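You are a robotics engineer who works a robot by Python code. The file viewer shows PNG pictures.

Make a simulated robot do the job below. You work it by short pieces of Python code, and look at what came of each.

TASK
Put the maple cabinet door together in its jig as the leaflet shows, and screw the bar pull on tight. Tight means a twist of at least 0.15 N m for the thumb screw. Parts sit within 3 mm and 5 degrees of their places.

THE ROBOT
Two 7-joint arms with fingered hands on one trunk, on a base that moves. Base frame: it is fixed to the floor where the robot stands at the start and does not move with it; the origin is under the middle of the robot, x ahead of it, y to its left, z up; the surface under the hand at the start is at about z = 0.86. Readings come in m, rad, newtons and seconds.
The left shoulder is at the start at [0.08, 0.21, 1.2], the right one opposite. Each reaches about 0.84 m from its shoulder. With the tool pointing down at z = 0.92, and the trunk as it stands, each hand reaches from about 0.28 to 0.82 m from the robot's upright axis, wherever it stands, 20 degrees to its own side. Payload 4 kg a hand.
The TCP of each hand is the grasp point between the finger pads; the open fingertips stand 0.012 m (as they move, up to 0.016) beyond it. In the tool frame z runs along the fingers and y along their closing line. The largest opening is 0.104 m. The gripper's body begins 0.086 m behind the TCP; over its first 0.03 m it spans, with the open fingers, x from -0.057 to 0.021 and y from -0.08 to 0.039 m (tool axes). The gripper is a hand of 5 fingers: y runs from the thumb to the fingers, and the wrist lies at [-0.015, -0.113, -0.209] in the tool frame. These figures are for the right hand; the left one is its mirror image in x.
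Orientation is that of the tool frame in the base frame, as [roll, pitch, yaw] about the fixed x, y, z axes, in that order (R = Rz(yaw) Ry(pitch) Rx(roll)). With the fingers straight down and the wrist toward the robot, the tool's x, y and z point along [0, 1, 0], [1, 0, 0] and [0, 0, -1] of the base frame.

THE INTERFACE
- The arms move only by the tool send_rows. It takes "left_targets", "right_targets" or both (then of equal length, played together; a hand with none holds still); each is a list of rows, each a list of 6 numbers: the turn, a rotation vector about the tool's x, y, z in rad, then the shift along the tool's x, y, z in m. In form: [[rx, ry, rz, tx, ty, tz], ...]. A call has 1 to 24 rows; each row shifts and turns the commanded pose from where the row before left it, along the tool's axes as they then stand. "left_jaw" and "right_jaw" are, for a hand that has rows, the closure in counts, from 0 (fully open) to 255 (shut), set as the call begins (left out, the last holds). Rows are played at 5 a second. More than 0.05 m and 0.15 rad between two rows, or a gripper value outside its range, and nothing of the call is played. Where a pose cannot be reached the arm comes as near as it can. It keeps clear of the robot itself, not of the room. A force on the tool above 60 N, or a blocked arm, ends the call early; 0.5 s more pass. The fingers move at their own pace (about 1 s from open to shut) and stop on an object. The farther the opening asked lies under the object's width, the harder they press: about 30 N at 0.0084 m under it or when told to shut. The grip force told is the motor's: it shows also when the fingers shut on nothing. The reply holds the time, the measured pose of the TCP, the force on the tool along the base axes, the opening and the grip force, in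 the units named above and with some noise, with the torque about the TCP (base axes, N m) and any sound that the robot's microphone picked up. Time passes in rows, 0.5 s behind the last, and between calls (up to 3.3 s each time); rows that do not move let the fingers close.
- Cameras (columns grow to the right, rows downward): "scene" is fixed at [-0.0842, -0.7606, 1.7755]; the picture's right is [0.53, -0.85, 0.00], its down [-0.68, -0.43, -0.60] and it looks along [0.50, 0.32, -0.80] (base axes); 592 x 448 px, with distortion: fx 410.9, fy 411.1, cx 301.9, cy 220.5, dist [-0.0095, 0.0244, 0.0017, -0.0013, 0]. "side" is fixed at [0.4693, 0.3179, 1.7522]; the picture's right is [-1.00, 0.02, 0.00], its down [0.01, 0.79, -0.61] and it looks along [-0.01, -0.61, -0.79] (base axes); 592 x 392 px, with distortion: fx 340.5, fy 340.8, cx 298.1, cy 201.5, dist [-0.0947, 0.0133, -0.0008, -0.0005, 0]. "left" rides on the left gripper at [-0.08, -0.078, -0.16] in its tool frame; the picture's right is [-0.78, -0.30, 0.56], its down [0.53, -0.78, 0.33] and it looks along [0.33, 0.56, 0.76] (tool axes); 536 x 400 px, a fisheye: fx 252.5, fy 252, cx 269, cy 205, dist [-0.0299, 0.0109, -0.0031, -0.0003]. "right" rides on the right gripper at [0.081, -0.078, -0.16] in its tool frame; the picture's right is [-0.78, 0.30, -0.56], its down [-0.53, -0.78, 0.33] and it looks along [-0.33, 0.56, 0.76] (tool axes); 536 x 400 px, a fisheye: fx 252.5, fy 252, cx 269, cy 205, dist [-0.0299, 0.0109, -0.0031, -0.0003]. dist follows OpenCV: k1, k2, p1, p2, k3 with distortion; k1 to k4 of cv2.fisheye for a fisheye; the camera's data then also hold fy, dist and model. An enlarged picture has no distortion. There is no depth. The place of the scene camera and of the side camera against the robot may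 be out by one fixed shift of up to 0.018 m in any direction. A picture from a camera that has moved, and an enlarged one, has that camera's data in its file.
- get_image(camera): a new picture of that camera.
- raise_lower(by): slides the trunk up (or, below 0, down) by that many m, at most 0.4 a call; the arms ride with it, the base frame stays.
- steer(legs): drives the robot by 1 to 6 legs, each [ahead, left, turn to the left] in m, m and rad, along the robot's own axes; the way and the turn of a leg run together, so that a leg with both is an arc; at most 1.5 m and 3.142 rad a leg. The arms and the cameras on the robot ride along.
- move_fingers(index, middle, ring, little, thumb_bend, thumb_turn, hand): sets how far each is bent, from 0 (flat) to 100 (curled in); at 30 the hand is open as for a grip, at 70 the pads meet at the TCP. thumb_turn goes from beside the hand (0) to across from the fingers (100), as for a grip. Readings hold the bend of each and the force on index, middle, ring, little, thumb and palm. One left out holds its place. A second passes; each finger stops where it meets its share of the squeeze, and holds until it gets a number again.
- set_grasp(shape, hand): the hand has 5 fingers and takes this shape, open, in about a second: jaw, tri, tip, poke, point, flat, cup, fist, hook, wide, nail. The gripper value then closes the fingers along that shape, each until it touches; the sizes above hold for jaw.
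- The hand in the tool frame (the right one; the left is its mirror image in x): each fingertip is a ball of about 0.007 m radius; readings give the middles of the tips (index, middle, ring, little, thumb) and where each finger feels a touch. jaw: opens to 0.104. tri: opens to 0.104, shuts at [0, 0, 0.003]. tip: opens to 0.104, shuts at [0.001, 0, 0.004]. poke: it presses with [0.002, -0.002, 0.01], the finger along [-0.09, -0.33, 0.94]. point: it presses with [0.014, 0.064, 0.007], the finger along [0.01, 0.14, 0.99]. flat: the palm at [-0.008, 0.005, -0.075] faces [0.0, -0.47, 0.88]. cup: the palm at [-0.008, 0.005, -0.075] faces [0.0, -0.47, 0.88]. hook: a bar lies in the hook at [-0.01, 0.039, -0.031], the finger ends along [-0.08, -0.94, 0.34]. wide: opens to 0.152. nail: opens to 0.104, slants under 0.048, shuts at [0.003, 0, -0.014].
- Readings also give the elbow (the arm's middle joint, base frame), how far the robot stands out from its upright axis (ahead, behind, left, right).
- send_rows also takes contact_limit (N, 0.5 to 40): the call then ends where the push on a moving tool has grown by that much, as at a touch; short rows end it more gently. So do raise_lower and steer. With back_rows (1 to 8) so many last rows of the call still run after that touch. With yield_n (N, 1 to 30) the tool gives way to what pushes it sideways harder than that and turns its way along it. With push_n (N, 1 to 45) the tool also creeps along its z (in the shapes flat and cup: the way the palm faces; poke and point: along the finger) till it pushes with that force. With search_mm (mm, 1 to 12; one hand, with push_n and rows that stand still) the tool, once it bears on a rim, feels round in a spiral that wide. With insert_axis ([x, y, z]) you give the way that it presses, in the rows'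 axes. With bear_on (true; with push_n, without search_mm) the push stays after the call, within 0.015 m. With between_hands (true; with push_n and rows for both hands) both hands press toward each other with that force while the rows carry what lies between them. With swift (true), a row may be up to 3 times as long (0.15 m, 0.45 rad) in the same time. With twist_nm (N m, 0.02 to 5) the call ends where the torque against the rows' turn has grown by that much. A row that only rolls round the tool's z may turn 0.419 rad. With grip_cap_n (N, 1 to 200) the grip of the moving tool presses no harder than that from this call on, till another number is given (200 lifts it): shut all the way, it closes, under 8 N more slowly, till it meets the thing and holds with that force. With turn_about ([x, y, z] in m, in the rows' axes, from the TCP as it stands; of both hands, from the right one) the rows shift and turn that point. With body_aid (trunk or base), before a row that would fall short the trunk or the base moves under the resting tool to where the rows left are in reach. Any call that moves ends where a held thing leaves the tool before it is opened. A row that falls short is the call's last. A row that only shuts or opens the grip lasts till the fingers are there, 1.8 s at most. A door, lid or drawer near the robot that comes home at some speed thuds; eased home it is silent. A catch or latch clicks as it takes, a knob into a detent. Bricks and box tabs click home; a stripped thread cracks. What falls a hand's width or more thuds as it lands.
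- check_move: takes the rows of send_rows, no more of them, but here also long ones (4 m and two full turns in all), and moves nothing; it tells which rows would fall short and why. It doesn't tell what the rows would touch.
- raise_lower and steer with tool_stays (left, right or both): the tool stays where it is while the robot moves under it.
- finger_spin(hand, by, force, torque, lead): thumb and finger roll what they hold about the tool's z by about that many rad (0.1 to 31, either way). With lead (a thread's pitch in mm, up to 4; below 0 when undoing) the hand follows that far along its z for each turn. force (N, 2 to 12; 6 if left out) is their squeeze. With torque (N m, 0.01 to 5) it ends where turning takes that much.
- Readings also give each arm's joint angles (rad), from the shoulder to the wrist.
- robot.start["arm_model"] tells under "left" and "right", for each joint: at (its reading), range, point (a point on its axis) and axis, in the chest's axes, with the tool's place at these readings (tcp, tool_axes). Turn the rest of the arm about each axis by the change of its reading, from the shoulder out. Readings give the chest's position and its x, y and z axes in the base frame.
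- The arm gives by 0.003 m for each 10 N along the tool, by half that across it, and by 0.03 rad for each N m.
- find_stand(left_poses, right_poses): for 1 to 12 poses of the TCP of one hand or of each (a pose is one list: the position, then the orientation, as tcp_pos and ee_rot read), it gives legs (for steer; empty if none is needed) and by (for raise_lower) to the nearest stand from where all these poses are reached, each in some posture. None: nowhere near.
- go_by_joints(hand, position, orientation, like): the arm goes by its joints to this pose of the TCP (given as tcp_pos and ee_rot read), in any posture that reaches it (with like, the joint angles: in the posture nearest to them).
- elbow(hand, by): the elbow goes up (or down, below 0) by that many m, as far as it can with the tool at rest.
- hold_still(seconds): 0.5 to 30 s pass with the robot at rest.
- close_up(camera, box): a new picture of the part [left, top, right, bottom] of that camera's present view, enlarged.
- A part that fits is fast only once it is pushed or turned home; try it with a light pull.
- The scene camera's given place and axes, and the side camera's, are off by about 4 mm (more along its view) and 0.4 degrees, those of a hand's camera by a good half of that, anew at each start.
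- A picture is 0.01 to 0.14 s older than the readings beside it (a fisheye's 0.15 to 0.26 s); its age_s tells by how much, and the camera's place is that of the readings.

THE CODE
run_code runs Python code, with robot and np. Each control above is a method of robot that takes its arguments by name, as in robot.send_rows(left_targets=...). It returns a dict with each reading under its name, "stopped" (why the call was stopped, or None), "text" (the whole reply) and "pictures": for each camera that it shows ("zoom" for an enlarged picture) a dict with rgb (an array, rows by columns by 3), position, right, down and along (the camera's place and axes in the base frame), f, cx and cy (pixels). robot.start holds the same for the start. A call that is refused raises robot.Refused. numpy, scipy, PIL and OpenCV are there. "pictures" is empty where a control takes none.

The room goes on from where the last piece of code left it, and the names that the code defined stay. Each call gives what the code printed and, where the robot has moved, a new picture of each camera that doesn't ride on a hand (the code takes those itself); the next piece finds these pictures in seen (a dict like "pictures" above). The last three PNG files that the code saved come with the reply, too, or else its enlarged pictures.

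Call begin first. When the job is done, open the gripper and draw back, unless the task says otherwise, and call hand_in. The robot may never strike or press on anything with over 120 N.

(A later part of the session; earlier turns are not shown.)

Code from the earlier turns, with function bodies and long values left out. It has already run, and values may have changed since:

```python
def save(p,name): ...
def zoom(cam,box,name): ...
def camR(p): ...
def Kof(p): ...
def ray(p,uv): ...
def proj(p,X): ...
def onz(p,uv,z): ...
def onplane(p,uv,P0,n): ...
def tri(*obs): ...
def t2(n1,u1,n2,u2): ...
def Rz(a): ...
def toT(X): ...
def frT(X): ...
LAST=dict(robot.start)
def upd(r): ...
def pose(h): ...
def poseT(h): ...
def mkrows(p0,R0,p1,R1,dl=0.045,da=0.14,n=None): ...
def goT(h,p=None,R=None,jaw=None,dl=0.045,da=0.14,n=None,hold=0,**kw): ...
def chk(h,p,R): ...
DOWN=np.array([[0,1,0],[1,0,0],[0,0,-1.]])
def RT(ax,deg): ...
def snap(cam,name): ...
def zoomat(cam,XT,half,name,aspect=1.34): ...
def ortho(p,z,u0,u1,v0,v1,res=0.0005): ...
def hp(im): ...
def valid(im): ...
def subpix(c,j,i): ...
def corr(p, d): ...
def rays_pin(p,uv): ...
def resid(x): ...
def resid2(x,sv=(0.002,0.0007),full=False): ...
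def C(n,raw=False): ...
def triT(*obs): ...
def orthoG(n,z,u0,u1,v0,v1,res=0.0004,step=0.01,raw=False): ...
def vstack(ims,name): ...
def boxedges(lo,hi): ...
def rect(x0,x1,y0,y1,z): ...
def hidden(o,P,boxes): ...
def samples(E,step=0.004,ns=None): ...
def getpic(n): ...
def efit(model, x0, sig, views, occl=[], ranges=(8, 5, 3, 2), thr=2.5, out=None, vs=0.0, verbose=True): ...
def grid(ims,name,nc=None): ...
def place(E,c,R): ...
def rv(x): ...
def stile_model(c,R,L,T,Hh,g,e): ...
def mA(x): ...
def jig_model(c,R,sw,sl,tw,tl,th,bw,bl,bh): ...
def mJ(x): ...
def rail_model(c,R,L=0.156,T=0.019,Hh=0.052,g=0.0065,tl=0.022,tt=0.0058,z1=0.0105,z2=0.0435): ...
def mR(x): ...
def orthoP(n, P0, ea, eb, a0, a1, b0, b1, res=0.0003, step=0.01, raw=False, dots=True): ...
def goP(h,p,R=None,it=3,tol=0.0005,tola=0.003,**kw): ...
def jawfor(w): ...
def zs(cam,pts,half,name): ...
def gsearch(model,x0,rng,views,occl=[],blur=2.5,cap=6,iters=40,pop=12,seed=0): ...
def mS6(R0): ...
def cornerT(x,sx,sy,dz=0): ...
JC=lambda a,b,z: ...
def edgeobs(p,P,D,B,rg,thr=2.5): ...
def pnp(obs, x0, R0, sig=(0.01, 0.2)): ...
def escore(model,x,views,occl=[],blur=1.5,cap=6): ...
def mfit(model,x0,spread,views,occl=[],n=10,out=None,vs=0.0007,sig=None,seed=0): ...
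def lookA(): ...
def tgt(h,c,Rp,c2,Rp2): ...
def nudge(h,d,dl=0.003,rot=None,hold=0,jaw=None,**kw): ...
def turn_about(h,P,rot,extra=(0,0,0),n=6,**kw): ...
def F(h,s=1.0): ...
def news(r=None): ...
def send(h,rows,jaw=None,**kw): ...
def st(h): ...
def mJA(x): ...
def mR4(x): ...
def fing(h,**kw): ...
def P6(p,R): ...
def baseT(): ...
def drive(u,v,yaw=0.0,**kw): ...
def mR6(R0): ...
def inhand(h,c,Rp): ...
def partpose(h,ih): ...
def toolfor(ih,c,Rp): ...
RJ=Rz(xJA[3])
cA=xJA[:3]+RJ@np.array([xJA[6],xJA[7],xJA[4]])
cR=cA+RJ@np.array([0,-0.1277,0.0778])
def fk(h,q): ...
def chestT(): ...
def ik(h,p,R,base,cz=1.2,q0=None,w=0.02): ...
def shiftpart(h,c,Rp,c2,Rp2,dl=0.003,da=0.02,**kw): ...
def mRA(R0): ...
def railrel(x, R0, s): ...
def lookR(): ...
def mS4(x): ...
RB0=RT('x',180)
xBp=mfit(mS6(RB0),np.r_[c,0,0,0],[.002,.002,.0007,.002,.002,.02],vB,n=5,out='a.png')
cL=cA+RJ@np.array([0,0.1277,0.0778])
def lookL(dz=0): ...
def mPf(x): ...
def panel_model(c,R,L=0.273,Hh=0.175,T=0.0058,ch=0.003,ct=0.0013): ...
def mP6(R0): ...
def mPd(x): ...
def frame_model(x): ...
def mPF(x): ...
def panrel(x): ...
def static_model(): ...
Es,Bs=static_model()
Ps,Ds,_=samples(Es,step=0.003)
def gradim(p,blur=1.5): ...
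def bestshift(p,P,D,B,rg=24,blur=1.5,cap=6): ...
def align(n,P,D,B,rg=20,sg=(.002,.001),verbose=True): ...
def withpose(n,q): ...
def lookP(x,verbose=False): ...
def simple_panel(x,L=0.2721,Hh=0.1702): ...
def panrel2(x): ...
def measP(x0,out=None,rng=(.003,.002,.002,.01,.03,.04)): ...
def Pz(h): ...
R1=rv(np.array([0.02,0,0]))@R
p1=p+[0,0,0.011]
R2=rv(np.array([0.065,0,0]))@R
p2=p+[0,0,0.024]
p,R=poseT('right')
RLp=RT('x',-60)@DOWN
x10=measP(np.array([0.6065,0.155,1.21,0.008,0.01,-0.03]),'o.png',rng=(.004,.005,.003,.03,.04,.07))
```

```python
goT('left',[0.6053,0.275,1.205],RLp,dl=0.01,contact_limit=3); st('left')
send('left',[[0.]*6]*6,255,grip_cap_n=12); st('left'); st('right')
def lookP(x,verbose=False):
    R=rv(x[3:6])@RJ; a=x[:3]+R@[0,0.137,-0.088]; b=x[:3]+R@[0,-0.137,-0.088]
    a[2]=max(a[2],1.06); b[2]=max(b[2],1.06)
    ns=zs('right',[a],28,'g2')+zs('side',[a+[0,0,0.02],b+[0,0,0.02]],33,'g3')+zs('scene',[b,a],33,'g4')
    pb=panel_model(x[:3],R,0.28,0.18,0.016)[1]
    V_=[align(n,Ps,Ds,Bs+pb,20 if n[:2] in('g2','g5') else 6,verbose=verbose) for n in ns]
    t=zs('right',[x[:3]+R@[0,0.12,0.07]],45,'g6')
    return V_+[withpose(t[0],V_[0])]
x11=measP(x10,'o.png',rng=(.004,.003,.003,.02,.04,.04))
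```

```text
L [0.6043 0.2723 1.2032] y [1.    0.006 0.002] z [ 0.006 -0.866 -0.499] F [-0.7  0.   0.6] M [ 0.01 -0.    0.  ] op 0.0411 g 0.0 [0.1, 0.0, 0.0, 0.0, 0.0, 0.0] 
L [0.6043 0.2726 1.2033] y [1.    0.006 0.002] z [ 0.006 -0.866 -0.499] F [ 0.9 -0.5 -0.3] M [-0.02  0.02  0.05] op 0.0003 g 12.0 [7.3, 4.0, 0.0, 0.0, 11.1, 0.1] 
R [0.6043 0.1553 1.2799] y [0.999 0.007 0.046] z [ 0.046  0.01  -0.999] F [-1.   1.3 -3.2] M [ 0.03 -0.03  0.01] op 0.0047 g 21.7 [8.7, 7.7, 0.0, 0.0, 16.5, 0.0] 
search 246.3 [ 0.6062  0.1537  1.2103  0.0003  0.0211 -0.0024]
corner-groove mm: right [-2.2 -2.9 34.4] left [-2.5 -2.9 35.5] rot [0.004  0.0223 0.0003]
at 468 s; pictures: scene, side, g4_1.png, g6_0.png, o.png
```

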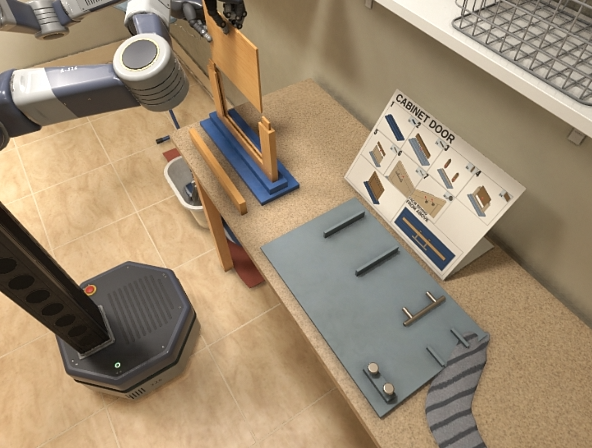

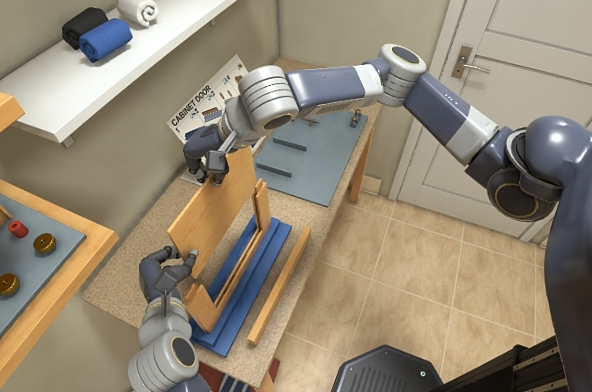

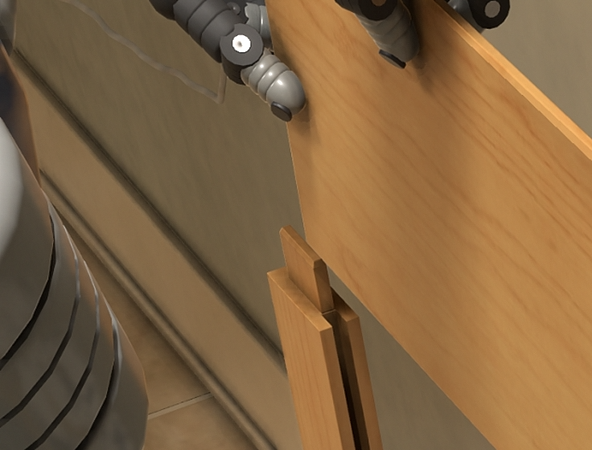

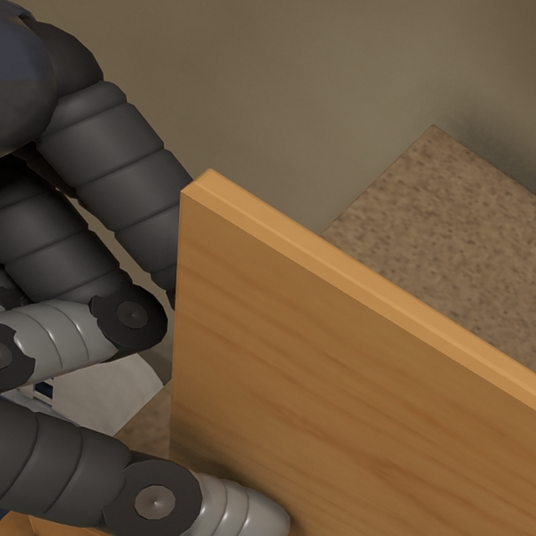

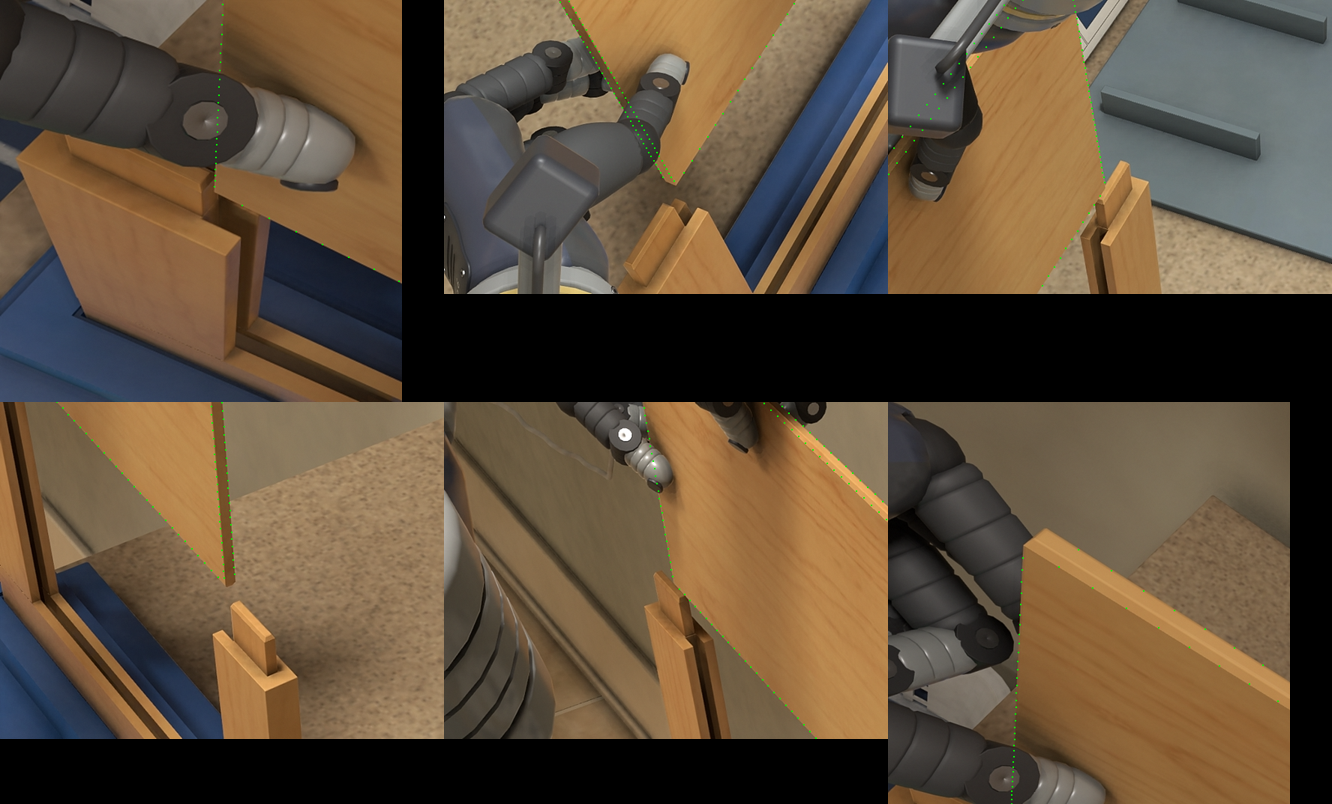

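```python
def both(P,rot=(0,0,0),d=(0,0,0),n=6,hold=0,**kw):
    D=rv(np.array(rot,float)); a={}
    for h in('left','right'):
        p,R=poseT(h); p1=np.array(P)+D@(p-np.array(P))+np.array(d)
        a[h+'_targets']=mkrows(p,R,p1,D@R,n=n)+[[0.]*6]*hold
    r=upd(robot.send_rows(**a,**kw)); news(r); st('left'); st('right'); return r
Pb=x11[:3]+[-0.002,0,-0.087]
both(Pb,[-0.004,-0.02,0],[0.0023,0.0029,-0.027],n=9,contact_limit=4)
x12=measP(x11+[0.0005,0.003,-0.027,-0.004,-0.02,0],'o.png',rng=(.003,.003,.003,.015,.03,.03))
```

```text
L [0.6068 0.2771 1.1761] y [1.    0.007 0.018] z [ 0.015 -0.869 -0.494] F [-0.1 -2.5  2.3] M [-0.02  0.04  0.02] op 0.0 g 12.5 [6.7, 4.3, 0.0, 0.0, 10.9, 0.0] 
R [0.6035 0.1581 1.2532] y [0.998 0.005 0.07 ] z [ 0.07   0.004 -0.998] F [-0.6  2.5 -3.2] M [ 0.01 -0.03 -0.01] op 0.0047 g 22.2 [9.0, 7.4, 0.0, 0.0, 16.3, 0.0] 
search 251.3 [ 0.6057  0.1572  1.1827  0.0137 -0.0058 -0.0072]
corner-groove mm: right [-0.9  1.9  4.3] left [0.4 1.9 8.6] rot [ 0.0157 -0.0022 -0.0059]
at 471 s; pictures: scene, side, g4_1.png, g6_0.png, o.png
```

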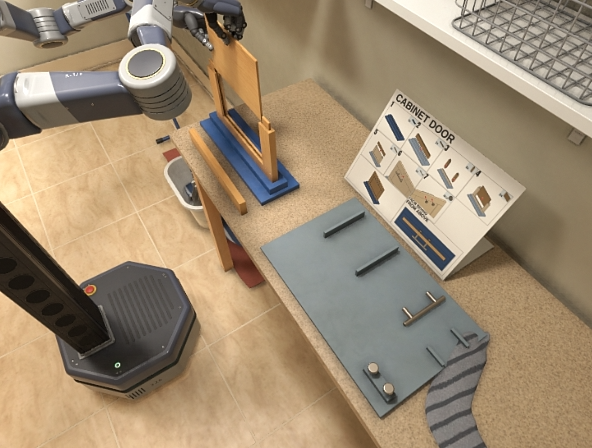

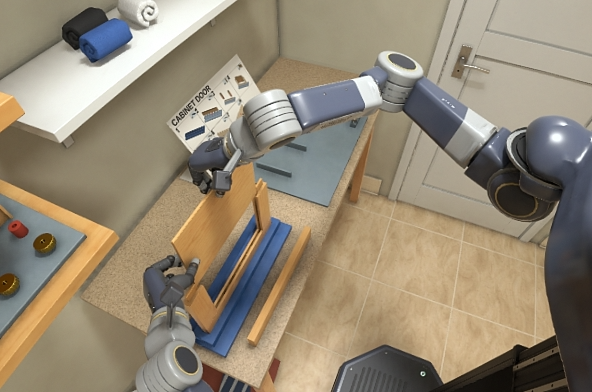

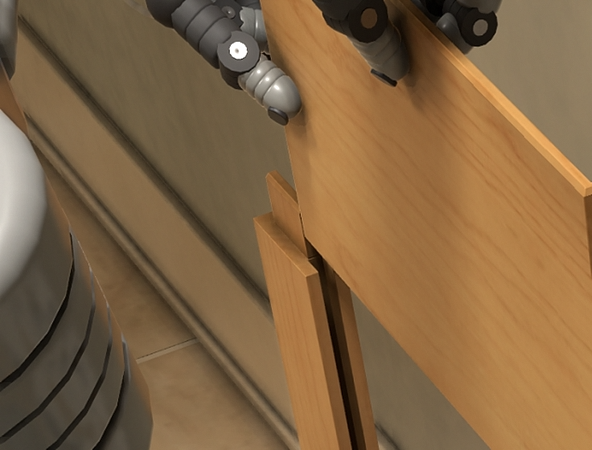

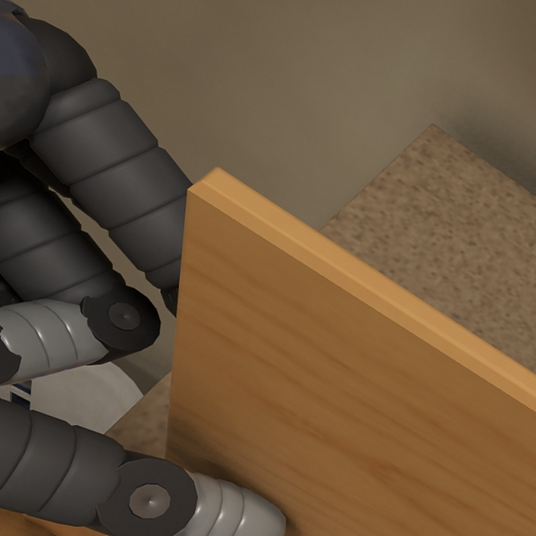

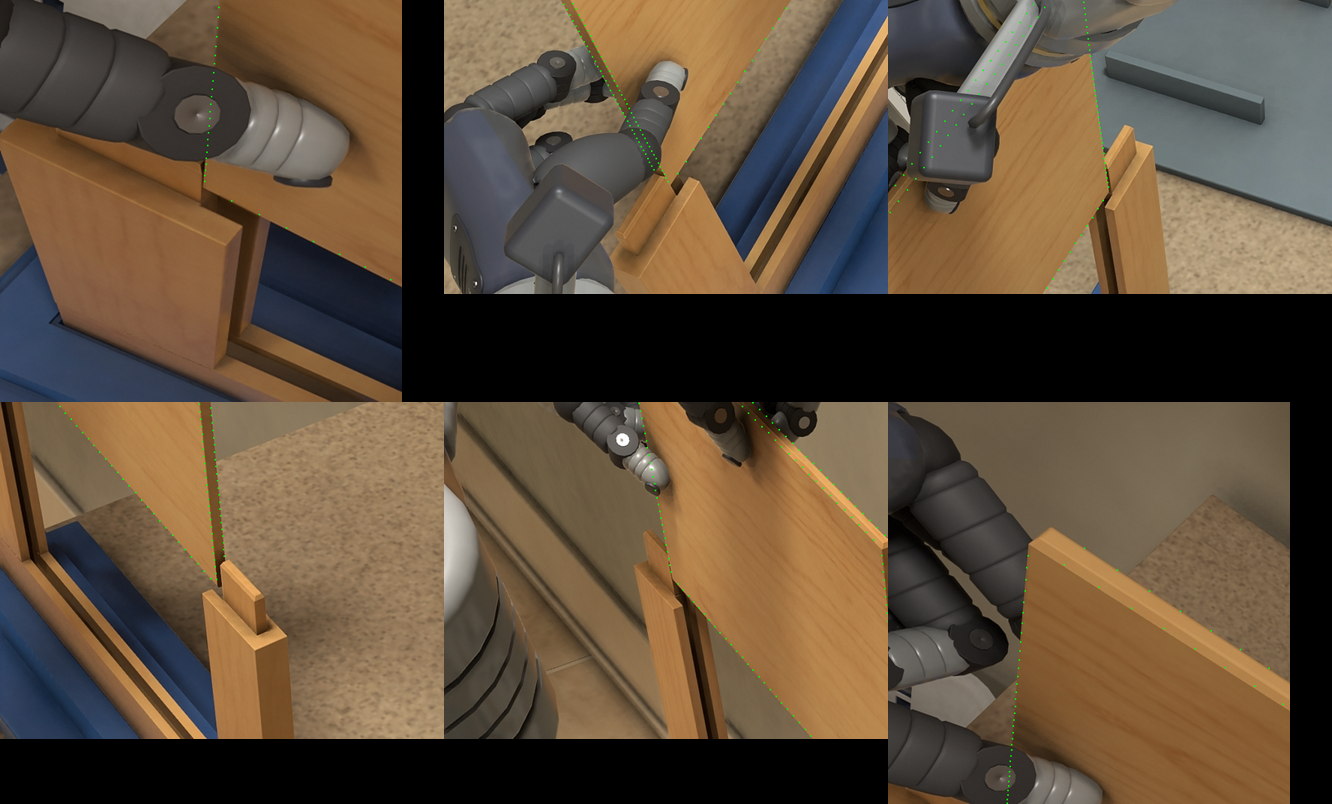

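```python
a={}
for h in('left','right'):
    p,R=poseT(h); p1=p+[0.0004 if h=='right' else 0.0,-0.0013,-0.002]
    a[h+'_targets']=mkrows(p,R,p1,R,n=1)+mkrows(p1,R,p1+[0,0,-0.019],R,n=8)
r=upd(robot.send_rows(**a,contact_limit=3)); news(r); st('left'); st('right')
x13=measP(x12+[0,-0.0013,poseT('right')[0][2]-1.2532,0,0,0],'o.png',rng=(.003,.004,.004,.03,.03,.04))
```

```text
L [0.606  0.2753 1.1557] y [1.    0.006 0.017] z [ 0.014 -0.868 -0.496] F [-0.1 -2.1  1.3] M [0.02 0.02 0.04] op 0.0001 g 12.1 [7.1, 3.8, 0.0, 0.0, 10.8, 0.1] 
R [0.6038 0.1587 1.2298] y [0.998 0.005 0.07 ] z [ 0.07   0.002 -0.998] F [ 0.3  1.6 -3. ] M [ 0.03 -0.02 -0.01] op 0.0047 g 21.9 [8.8, 7.4, 0.0, 0.1, 16.4, 0.1] 
search 229.3 [ 0.6061  0.1558  1.1625  0.0045 -0.0087 -0.0043]
corner-groove mm: right [  0.2  -0.8 -14.4] left [  0.8  -0.8 -13.3] rot [ 0.004  -0.0057 -0.003 ]
at 473 s; pictures: scene, side, g4_1.png, g6_0.png, o.png
```

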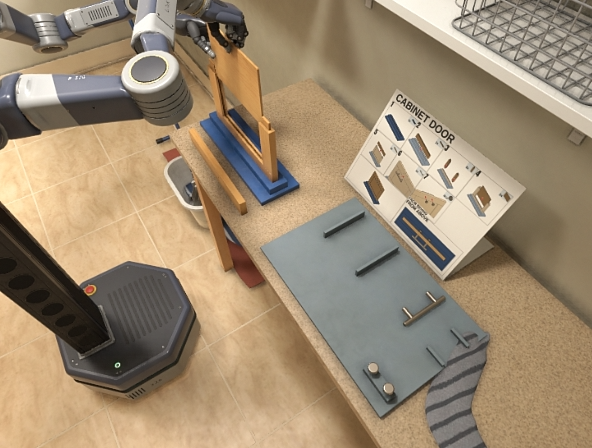

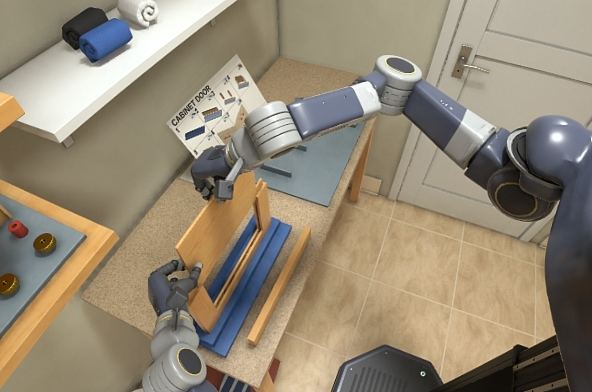

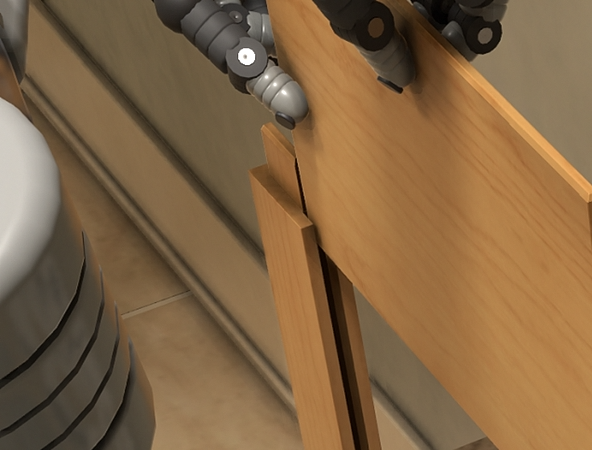

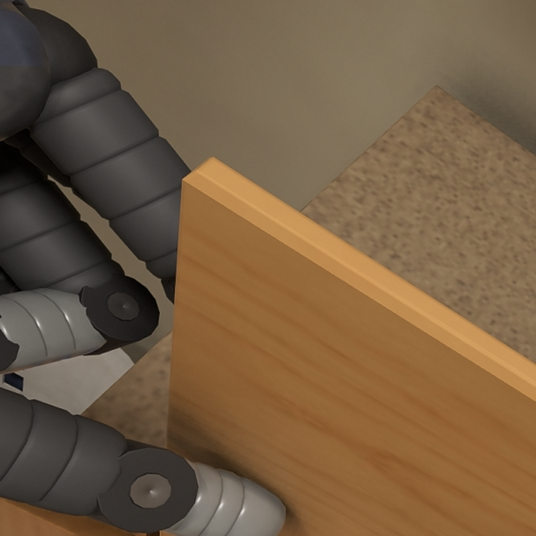

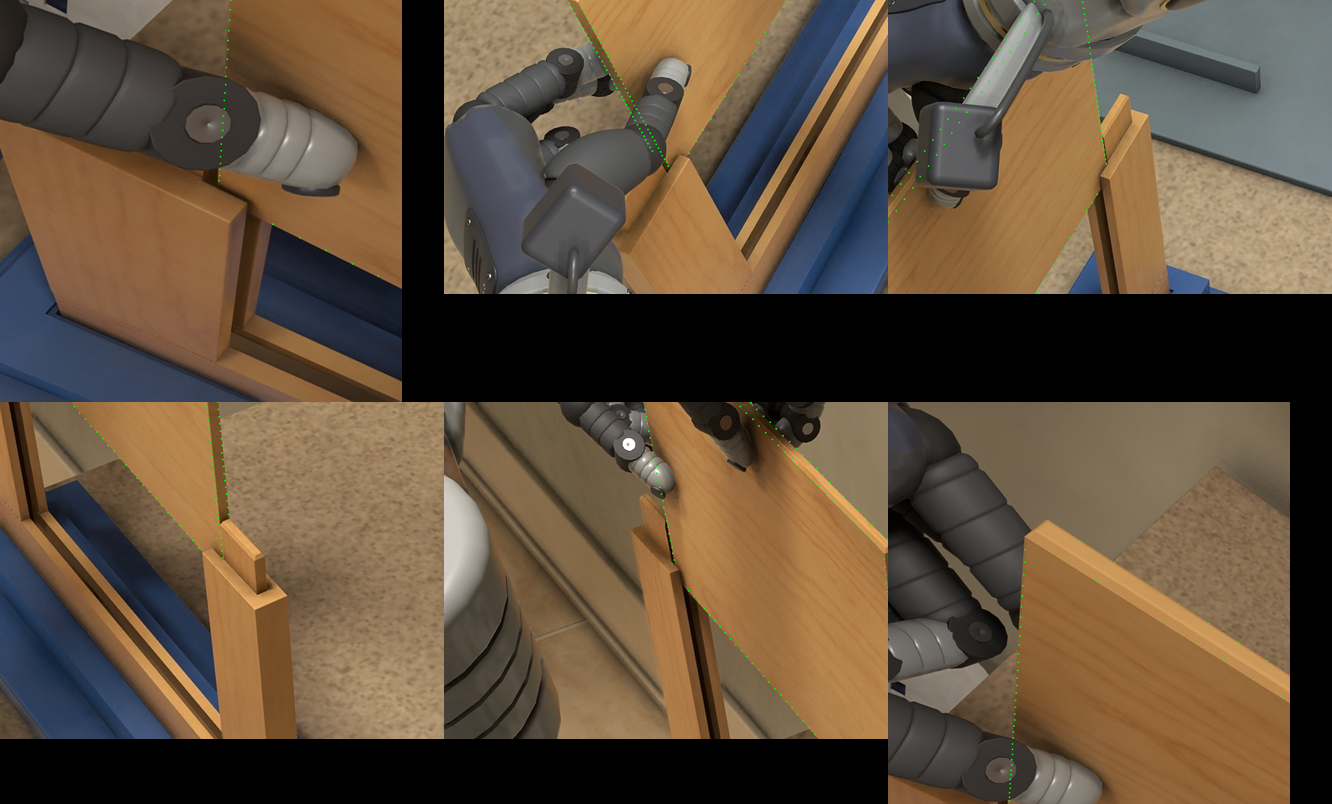

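```python
both([0.6,0.2,1.2],d=[0,0,-0.013],n=5,contact_limit=3)
send('left',[[0.]*6]*5,150); st('left'); st('right')
nudge('left',[0,0.06,0.025],dl=0.015)
goT('left',[0.46,0.469,1.171],RT('z',-55)@RT('y',-30)@DOWN,dl=0.03,da=0.1); st('left'); st('right')
x14=measP(x13+[0,0,-0.013,0,0,0],'o.png',rng=(.003,.003,.003,.02,.02,.02))
```

```text
L [0.6049 0.2757 1.1426] y [1.    0.006 0.017] z [ 0.014 -0.868 -0.496] F [-0.7 -0.6  0. ] M [-0.01  0.02  0.02] op 0.0001 g 11.9 [7.2, 3.8, 0.0, 0.0, 10.9, 0.0] 
R [0.6049 0.1574 1.2174] y [0.998 0.005 0.07 ] z [ 0.07   0.004 -0.998] F [ 0.4  1.5 -2.6] M [ 0.02 -0.01 -0.04] op 0.0047 g 22.3 [8.8, 7.5, 0.0, 0.0, 16.5, 0.1] 
L [0.6048 0.2762 1.1426] y [1.    0.007 0.019] z [ 0.015 -0.869 -0.495] F [0.6 0.1 0.8] M [ 0.    0.02 -0.01] op 0.0428 g 0.0 [0.0, 0.1, 0.0, 0.0, 0.0, 0.0] 
R [0.6049 0.1571 1.2177] y [0.998 0.005 0.07 ] z [ 0.07   0.002 -0.998] F [ 0.4  0.5 -1.6] M [ 0.03 -0.01 -0.02] op 0.0046 g 21.9 [8.5, 7.4, 0.1, 0.0, 16.0, 0.1] 
L [0.4619 0.4692 1.171 ] y [ 0.491 -0.713  0.501] z [ 0.289 -0.409 -0.866] F [ 0.3 -0.5  0. ] M [0.01 0.   0.01] op 0.0428 g 0.0 [0.0, 0.0, 0.0, 0.1, 0.0, 0.1] 
R [0.6048 0.1573 1.2175] y [0.998 0.004 0.068] z [ 0.068  0.004 -0.998] F [ 0.4  0.1 -2.1] M [-0.02 -0.01 -0.03] op 0.0039 g 21.7 [9.3, 7.2, 0.1, 0.1, 16.7, 0.0] 
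search 258.1 [ 0.6062  0.1558  1.1492 -0.0023 -0.0041  0.0043]
corner-groove mm: right [  0.8  -0.6 -26.6] left [ -1.2  -0.7 -25.8] rot [ 0.0027 -0.0006  0.0061]
at 482 s; pictures: scene, side, g4_1.png, g6_0.png, o.png
```

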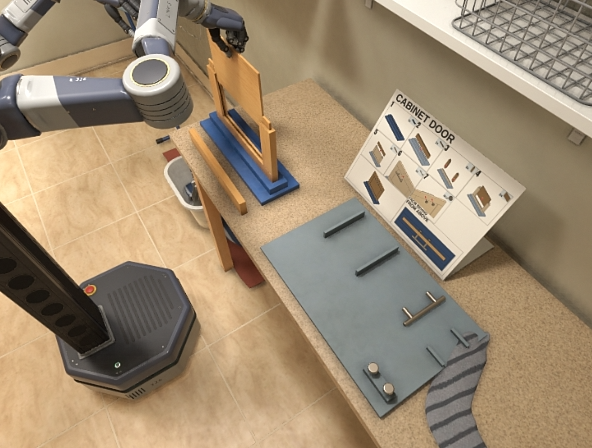

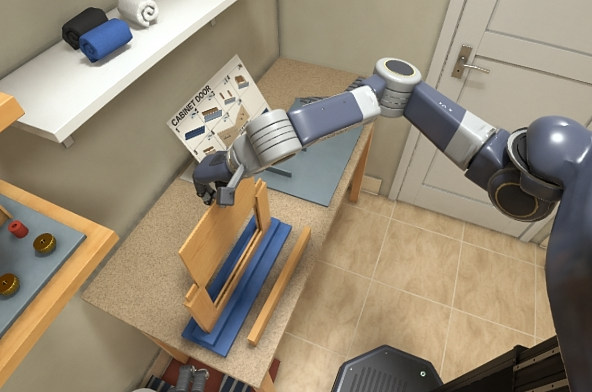

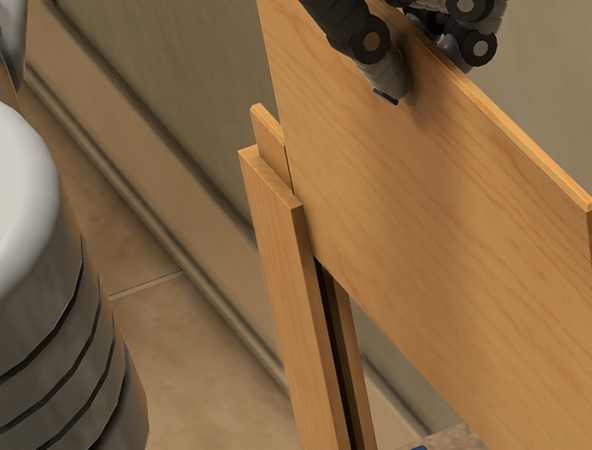

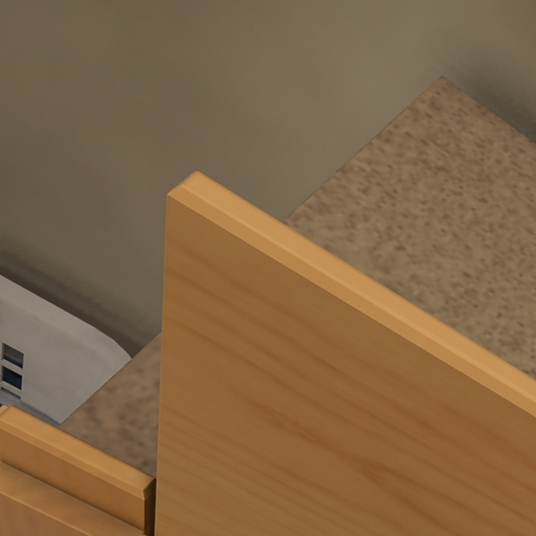

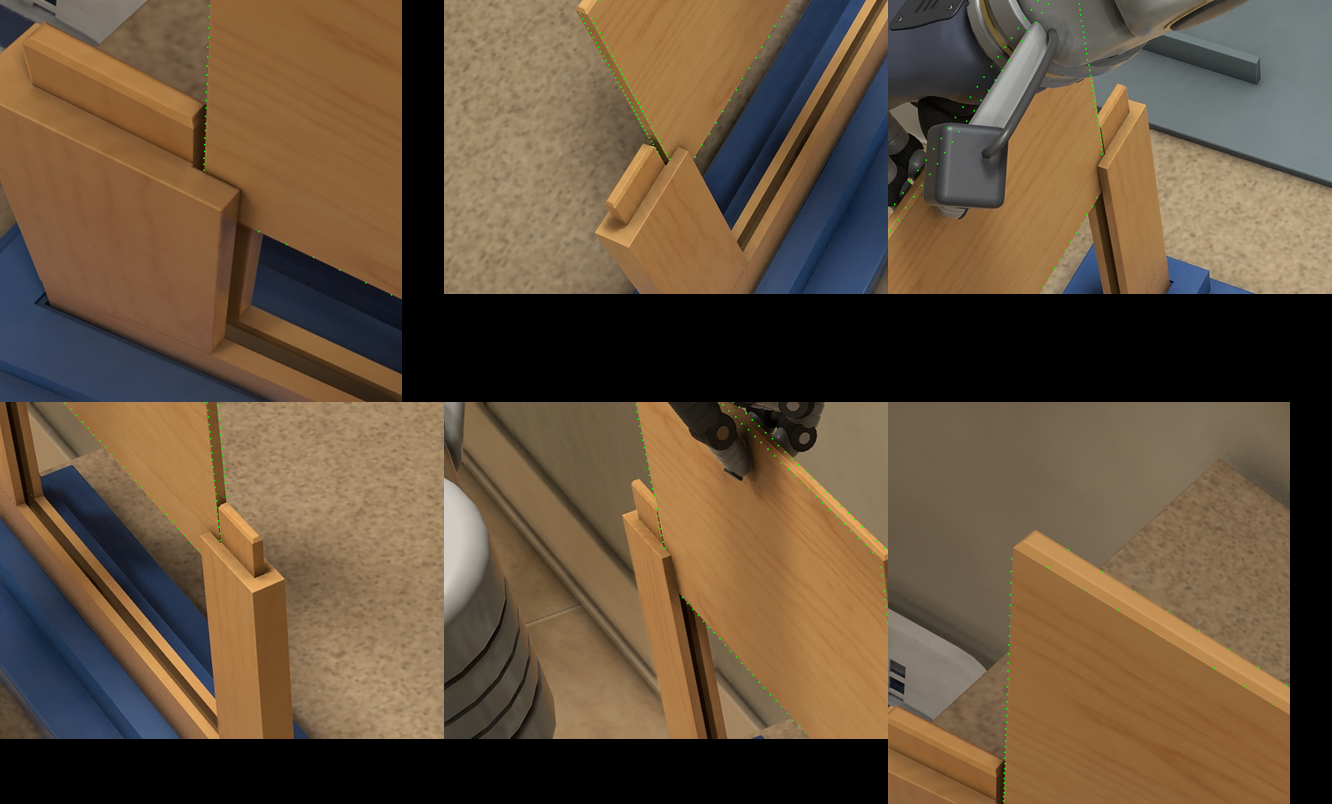

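```python
for dz in (-0.06,-0.06):
    r=nudge('right',[0,0,dz],dl=0.005,contact_limit=4); st('right')
    if r['stopped']: break
if not r['stopped']:
    r=nudge('right',[0,0,-0.028],dl=0.002,contact_limit=5); st('right')
zs('side',[cA+[0,0.12,0.0],cA+[0,-0.1,0.16]],45,'a'); zs('scene',[cA+[0,-0.1,0.0]],45,'b')
```

```text
R [0.6045 0.1571 1.1587] y [0.998 0.004 0.068] z [ 0.068  0.004 -0.998] F [ 0.2  0.3 -1. ] M [ 0.   -0.01 -0.02] op 0.0039 g 21.5 [9.5, 7.1, 0.0, 0.0, 16.7, 0.0] 
R [0.6043 0.158  1.0964] y [0.998 0.004 0.068] z [ 0.068  0.004 -0.998] F [-0.5 -0.3 -1.1] M [-0.    0.01 -0.04] op 0.004 g 22.2 [10.6, 7.0, 0.0, 0.0, 17.4, 0.1] 
  >> stopped in row 14 (right hand): the force on the tool changed by as much as was asked; the commanded pose now lies on the row's line, as far along as the tool got
R [0.6049 0.1582 1.0786] y [0.998 0.005 0.07 ] z [ 0.07   0.004 -0.998] F [ 0.6  1.4 -1.3] M [-0.01 -0.03  0.03] op 0.0047 g 22.6 [10.6, 7.7, 0.0, 0.0, 18.3, 0.1] STOP
at 491 s; pictures: scene, side, a_0.png, a_1.png, b_0.png
```

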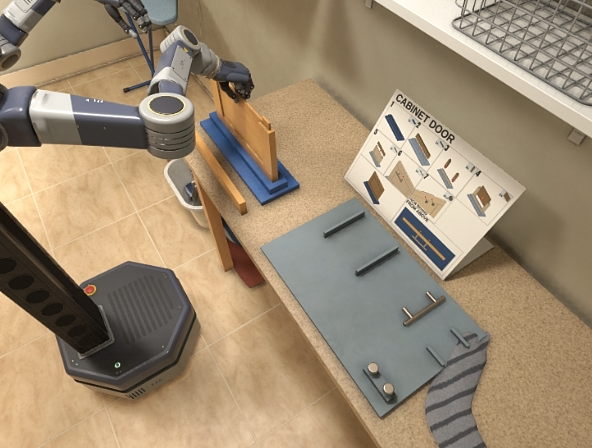

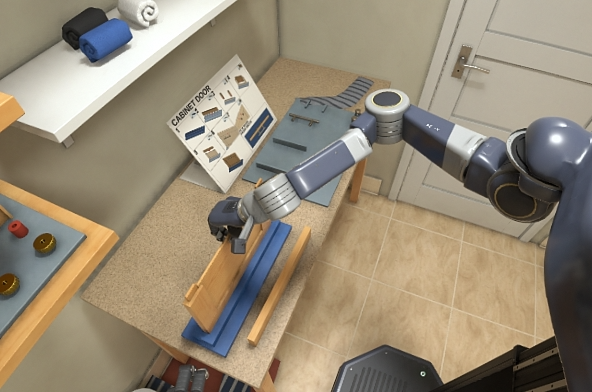

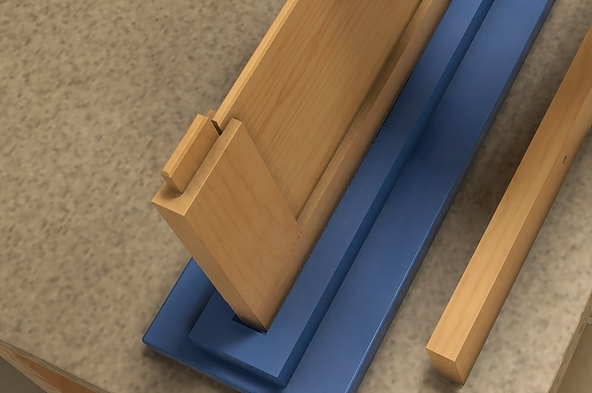

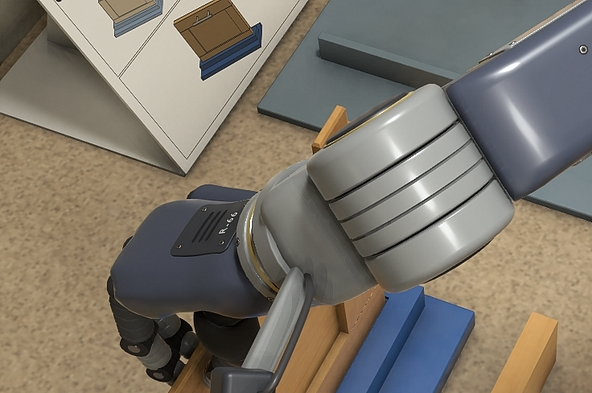

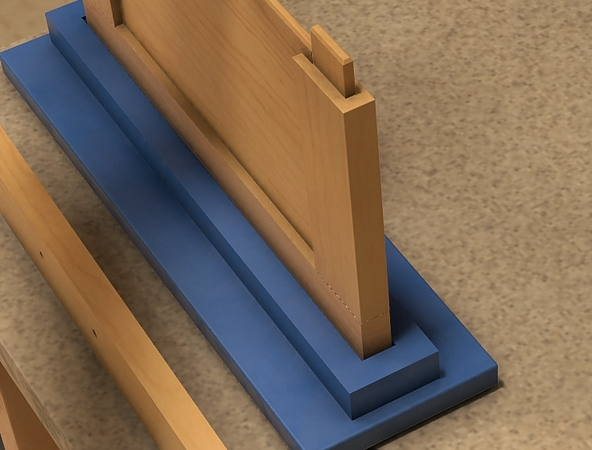

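```python
send('right',[[0.]*6]*5,150); nudge('right',[0,0,0.07],dl=0.015); goT('right',[0.52,0.05,1.22],DOWN,dl=0.03); st('right')
xs=np.array([0.6057,0.1566,1.0107,0,0,0])
pb=panel_model(xs[:3],RJ,0.28,0.18,0.008)[1]
a=cL+[0,0,0.085]; b=cR+[0,0,0.085]
ns=zs('left',[a],30,'g5')+zs('side',[a,b],30,'g3')+zs('scene',[b,a],30,'g4')+zs('right',[a],35,'g2')
VP=[align(n,Ps,Ds,Bs+pb,20 if n[:2] in('g2','g5') else 6,verbose=False) for n in ns]
xP=efit(simple_panel,xs,[.001]*3+[.005]*3,VP,Bs,ranges=(10,6,4,3,2),vs=0.0003,out='o.png'); panrel2(xP)
```

```text
R [0.5219 0.0506 1.2196] y [ 1.    -0.002  0.004] z [ 0.004  0.002 -1.   ] F [-0.4 -0.3 -0.2] M [ 0.02  0.02 -0.02] op 0.0438 g 0.1 [0.0, 0.0, 0.1, 0.0, 0.0, 0.1] 
n 179 med px 0.21 x [ 0.6057  0.1565  1.011  -0.0026  0.0031  0.0002] ('shifts', array([-0. , -0.1,  0.1,  0. ,  0.1, -0. ,  0.1, -0. ,  0. , -0. , -0. , -0. , -0. , -0. , -0. , -0. ,  0. , -0. ]))
corner-groove mm: right [  -0.5   -0.3 -164.9] left [  -0.9   -0.3 -165.6] rot [-0.0026  0.0031  0.0002]
at 496 s; pictures: scene, side, g4_1.png, g2_0.png, o.png
```

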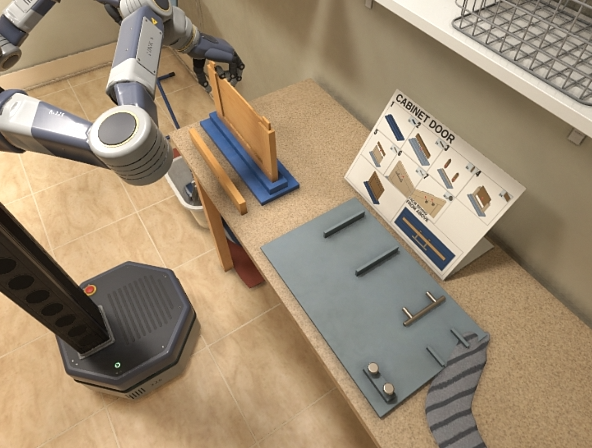

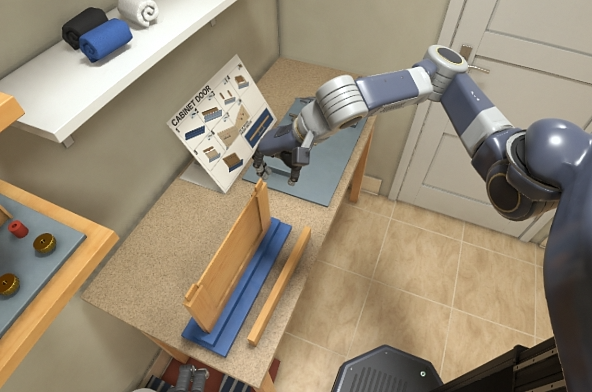

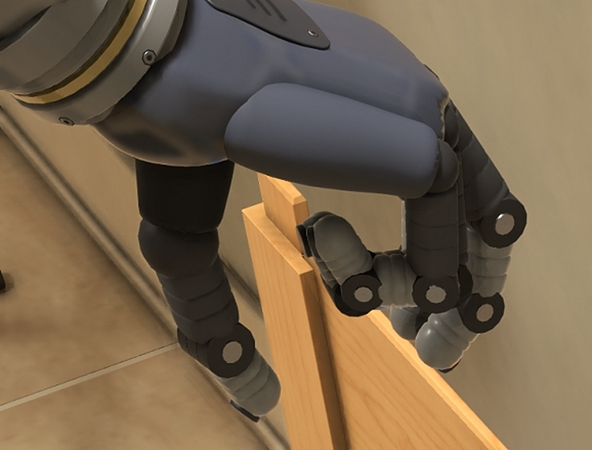

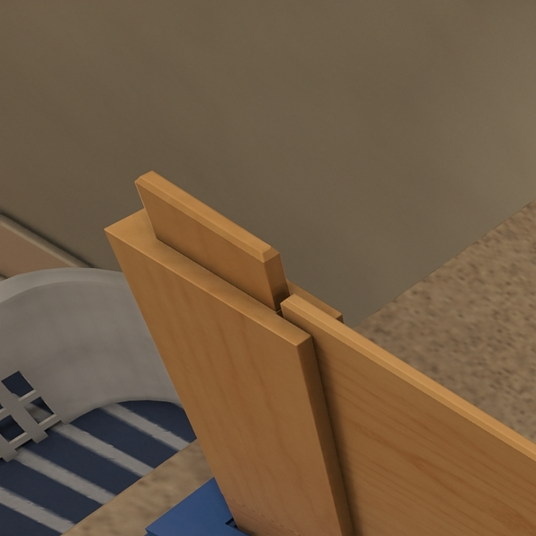

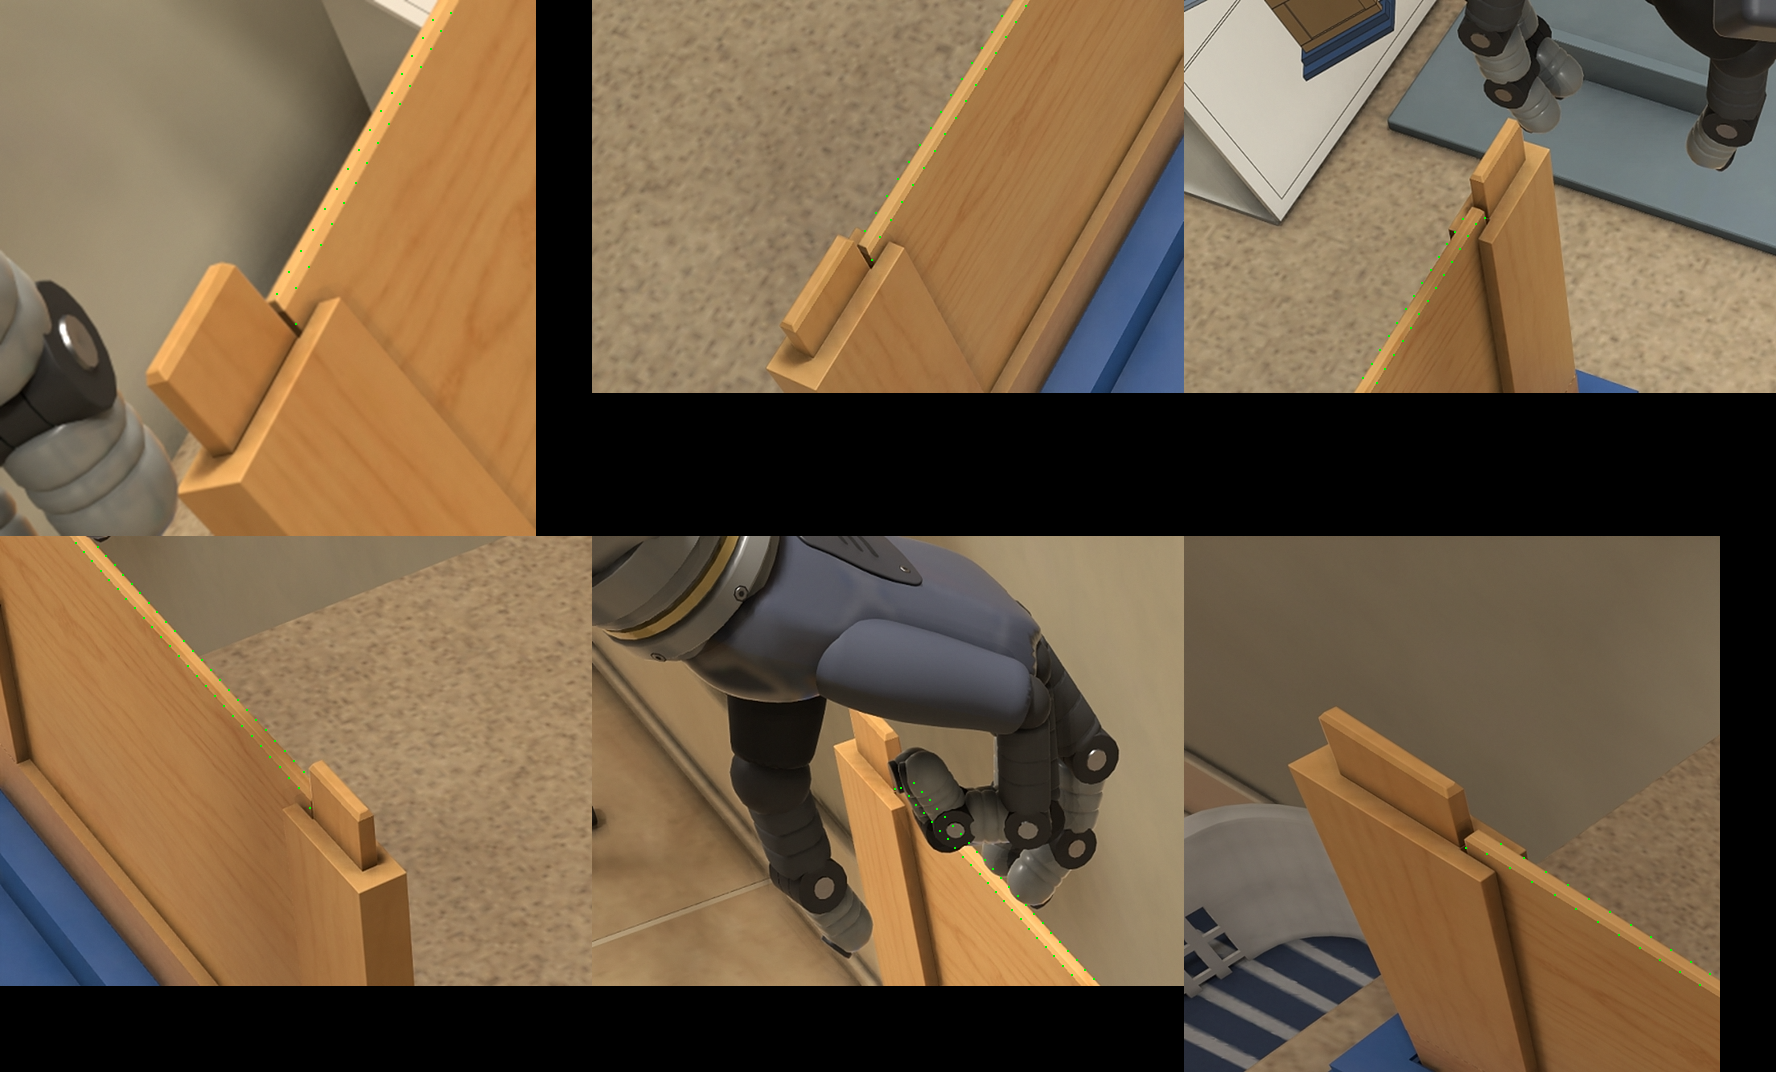

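```python
RBg=Rz(-0.015)@DOWN
cB=np.array([0.4897,0.1312,0.9])
pL=cB+Rz(-0.015)@[0,0.13,0]; pR=cB+Rz(-0.015)@[0,-0.13,0]
print(chk('left',pL,RBg)['text'][:200]); print(chk('right',pR,RBg)['text'][:200])
goT('right',pR+[0,0,0.2],RBg,dl=0.03); goT('right',pR+[0,0,0.06],RBg,dl=0.02,contact_limit=5)
goT('left',pL+[-0.01,0.03,0.22],RBg,dl=0.03,da=0.1); goT('left',pL+[0,0,0.06],RBg,dl=0.02,contact_limit=5)
st('left'); st('right')
ns=zs('left',[cB+[0,0.165,0]],45,'g5')+zs('right',[cB+[0,-0.165,0]],45,'g2')+zs('side',[cB+[0,0.15,0]],35,'g3')+zs('scene',[cB+[0,-0.14,0]],35,'g4')
xB1=efit(mS6(RB0),xBp,[.001]*3+[.005]*3,ns,[],ranges=(12,8,5,3,2),vs=0.0005,out='o.png')
```

```text
every row is in reach
left fingertips at the last pose, as now bent (base frame): [[0.578, 0.015, 0.895], [0.585, 0.03, 0.895], [0.56, 0.061, 0.954], [0.564, 0.072, 0.961], [0.528, 0.048, 0.896]]
every row is in reach
right fingertips at the last pose, as now bent (base frame): [[0.471, -0.205, 0.897], [0.464, -0.22, 0.897], [0.426, -0.22, 0.957], [0.42, -0.229, 0.964], [0.417, -0.188, 0.9]]
L [0.4919 0.2609 0.958 ] y [ 1.    -0.016  0.002] z [ 0.002  0.003 -1.   ] F [ 0.6  0.3 -0.6] M [-0.03 -0.03 -0.03] op 0.0428 g 0.0 [0.0, 0.0, 0.1, 0.0, 0.0, 0.1] 
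R [ 0.4878 -0.0002  0.962 ] y [ 1.    -0.014 -0.004] z [-0.004 -0.005 -1.   ] F [-0.2 -0.4 -0.5] M [-0.01 -0.04 -0.01] op 0.0438 g 0.1 [0.0, 0.0, 0.0, 0.0, 0.0, 0.0] 
n 161 med px 0.21 x [ 0.4899  0.1306  0.8625  0.0006  0.002  -0.0157] ('shifts', array([ 0.3, -0.3,  0.1, -0.1,  0.1, -0.2,  0.2,  0.1, -0. , -0.3, -0. , -0.1]))
at 515 s; pictures: scene, side, g3_0.png, g4_0.png, o.png
```

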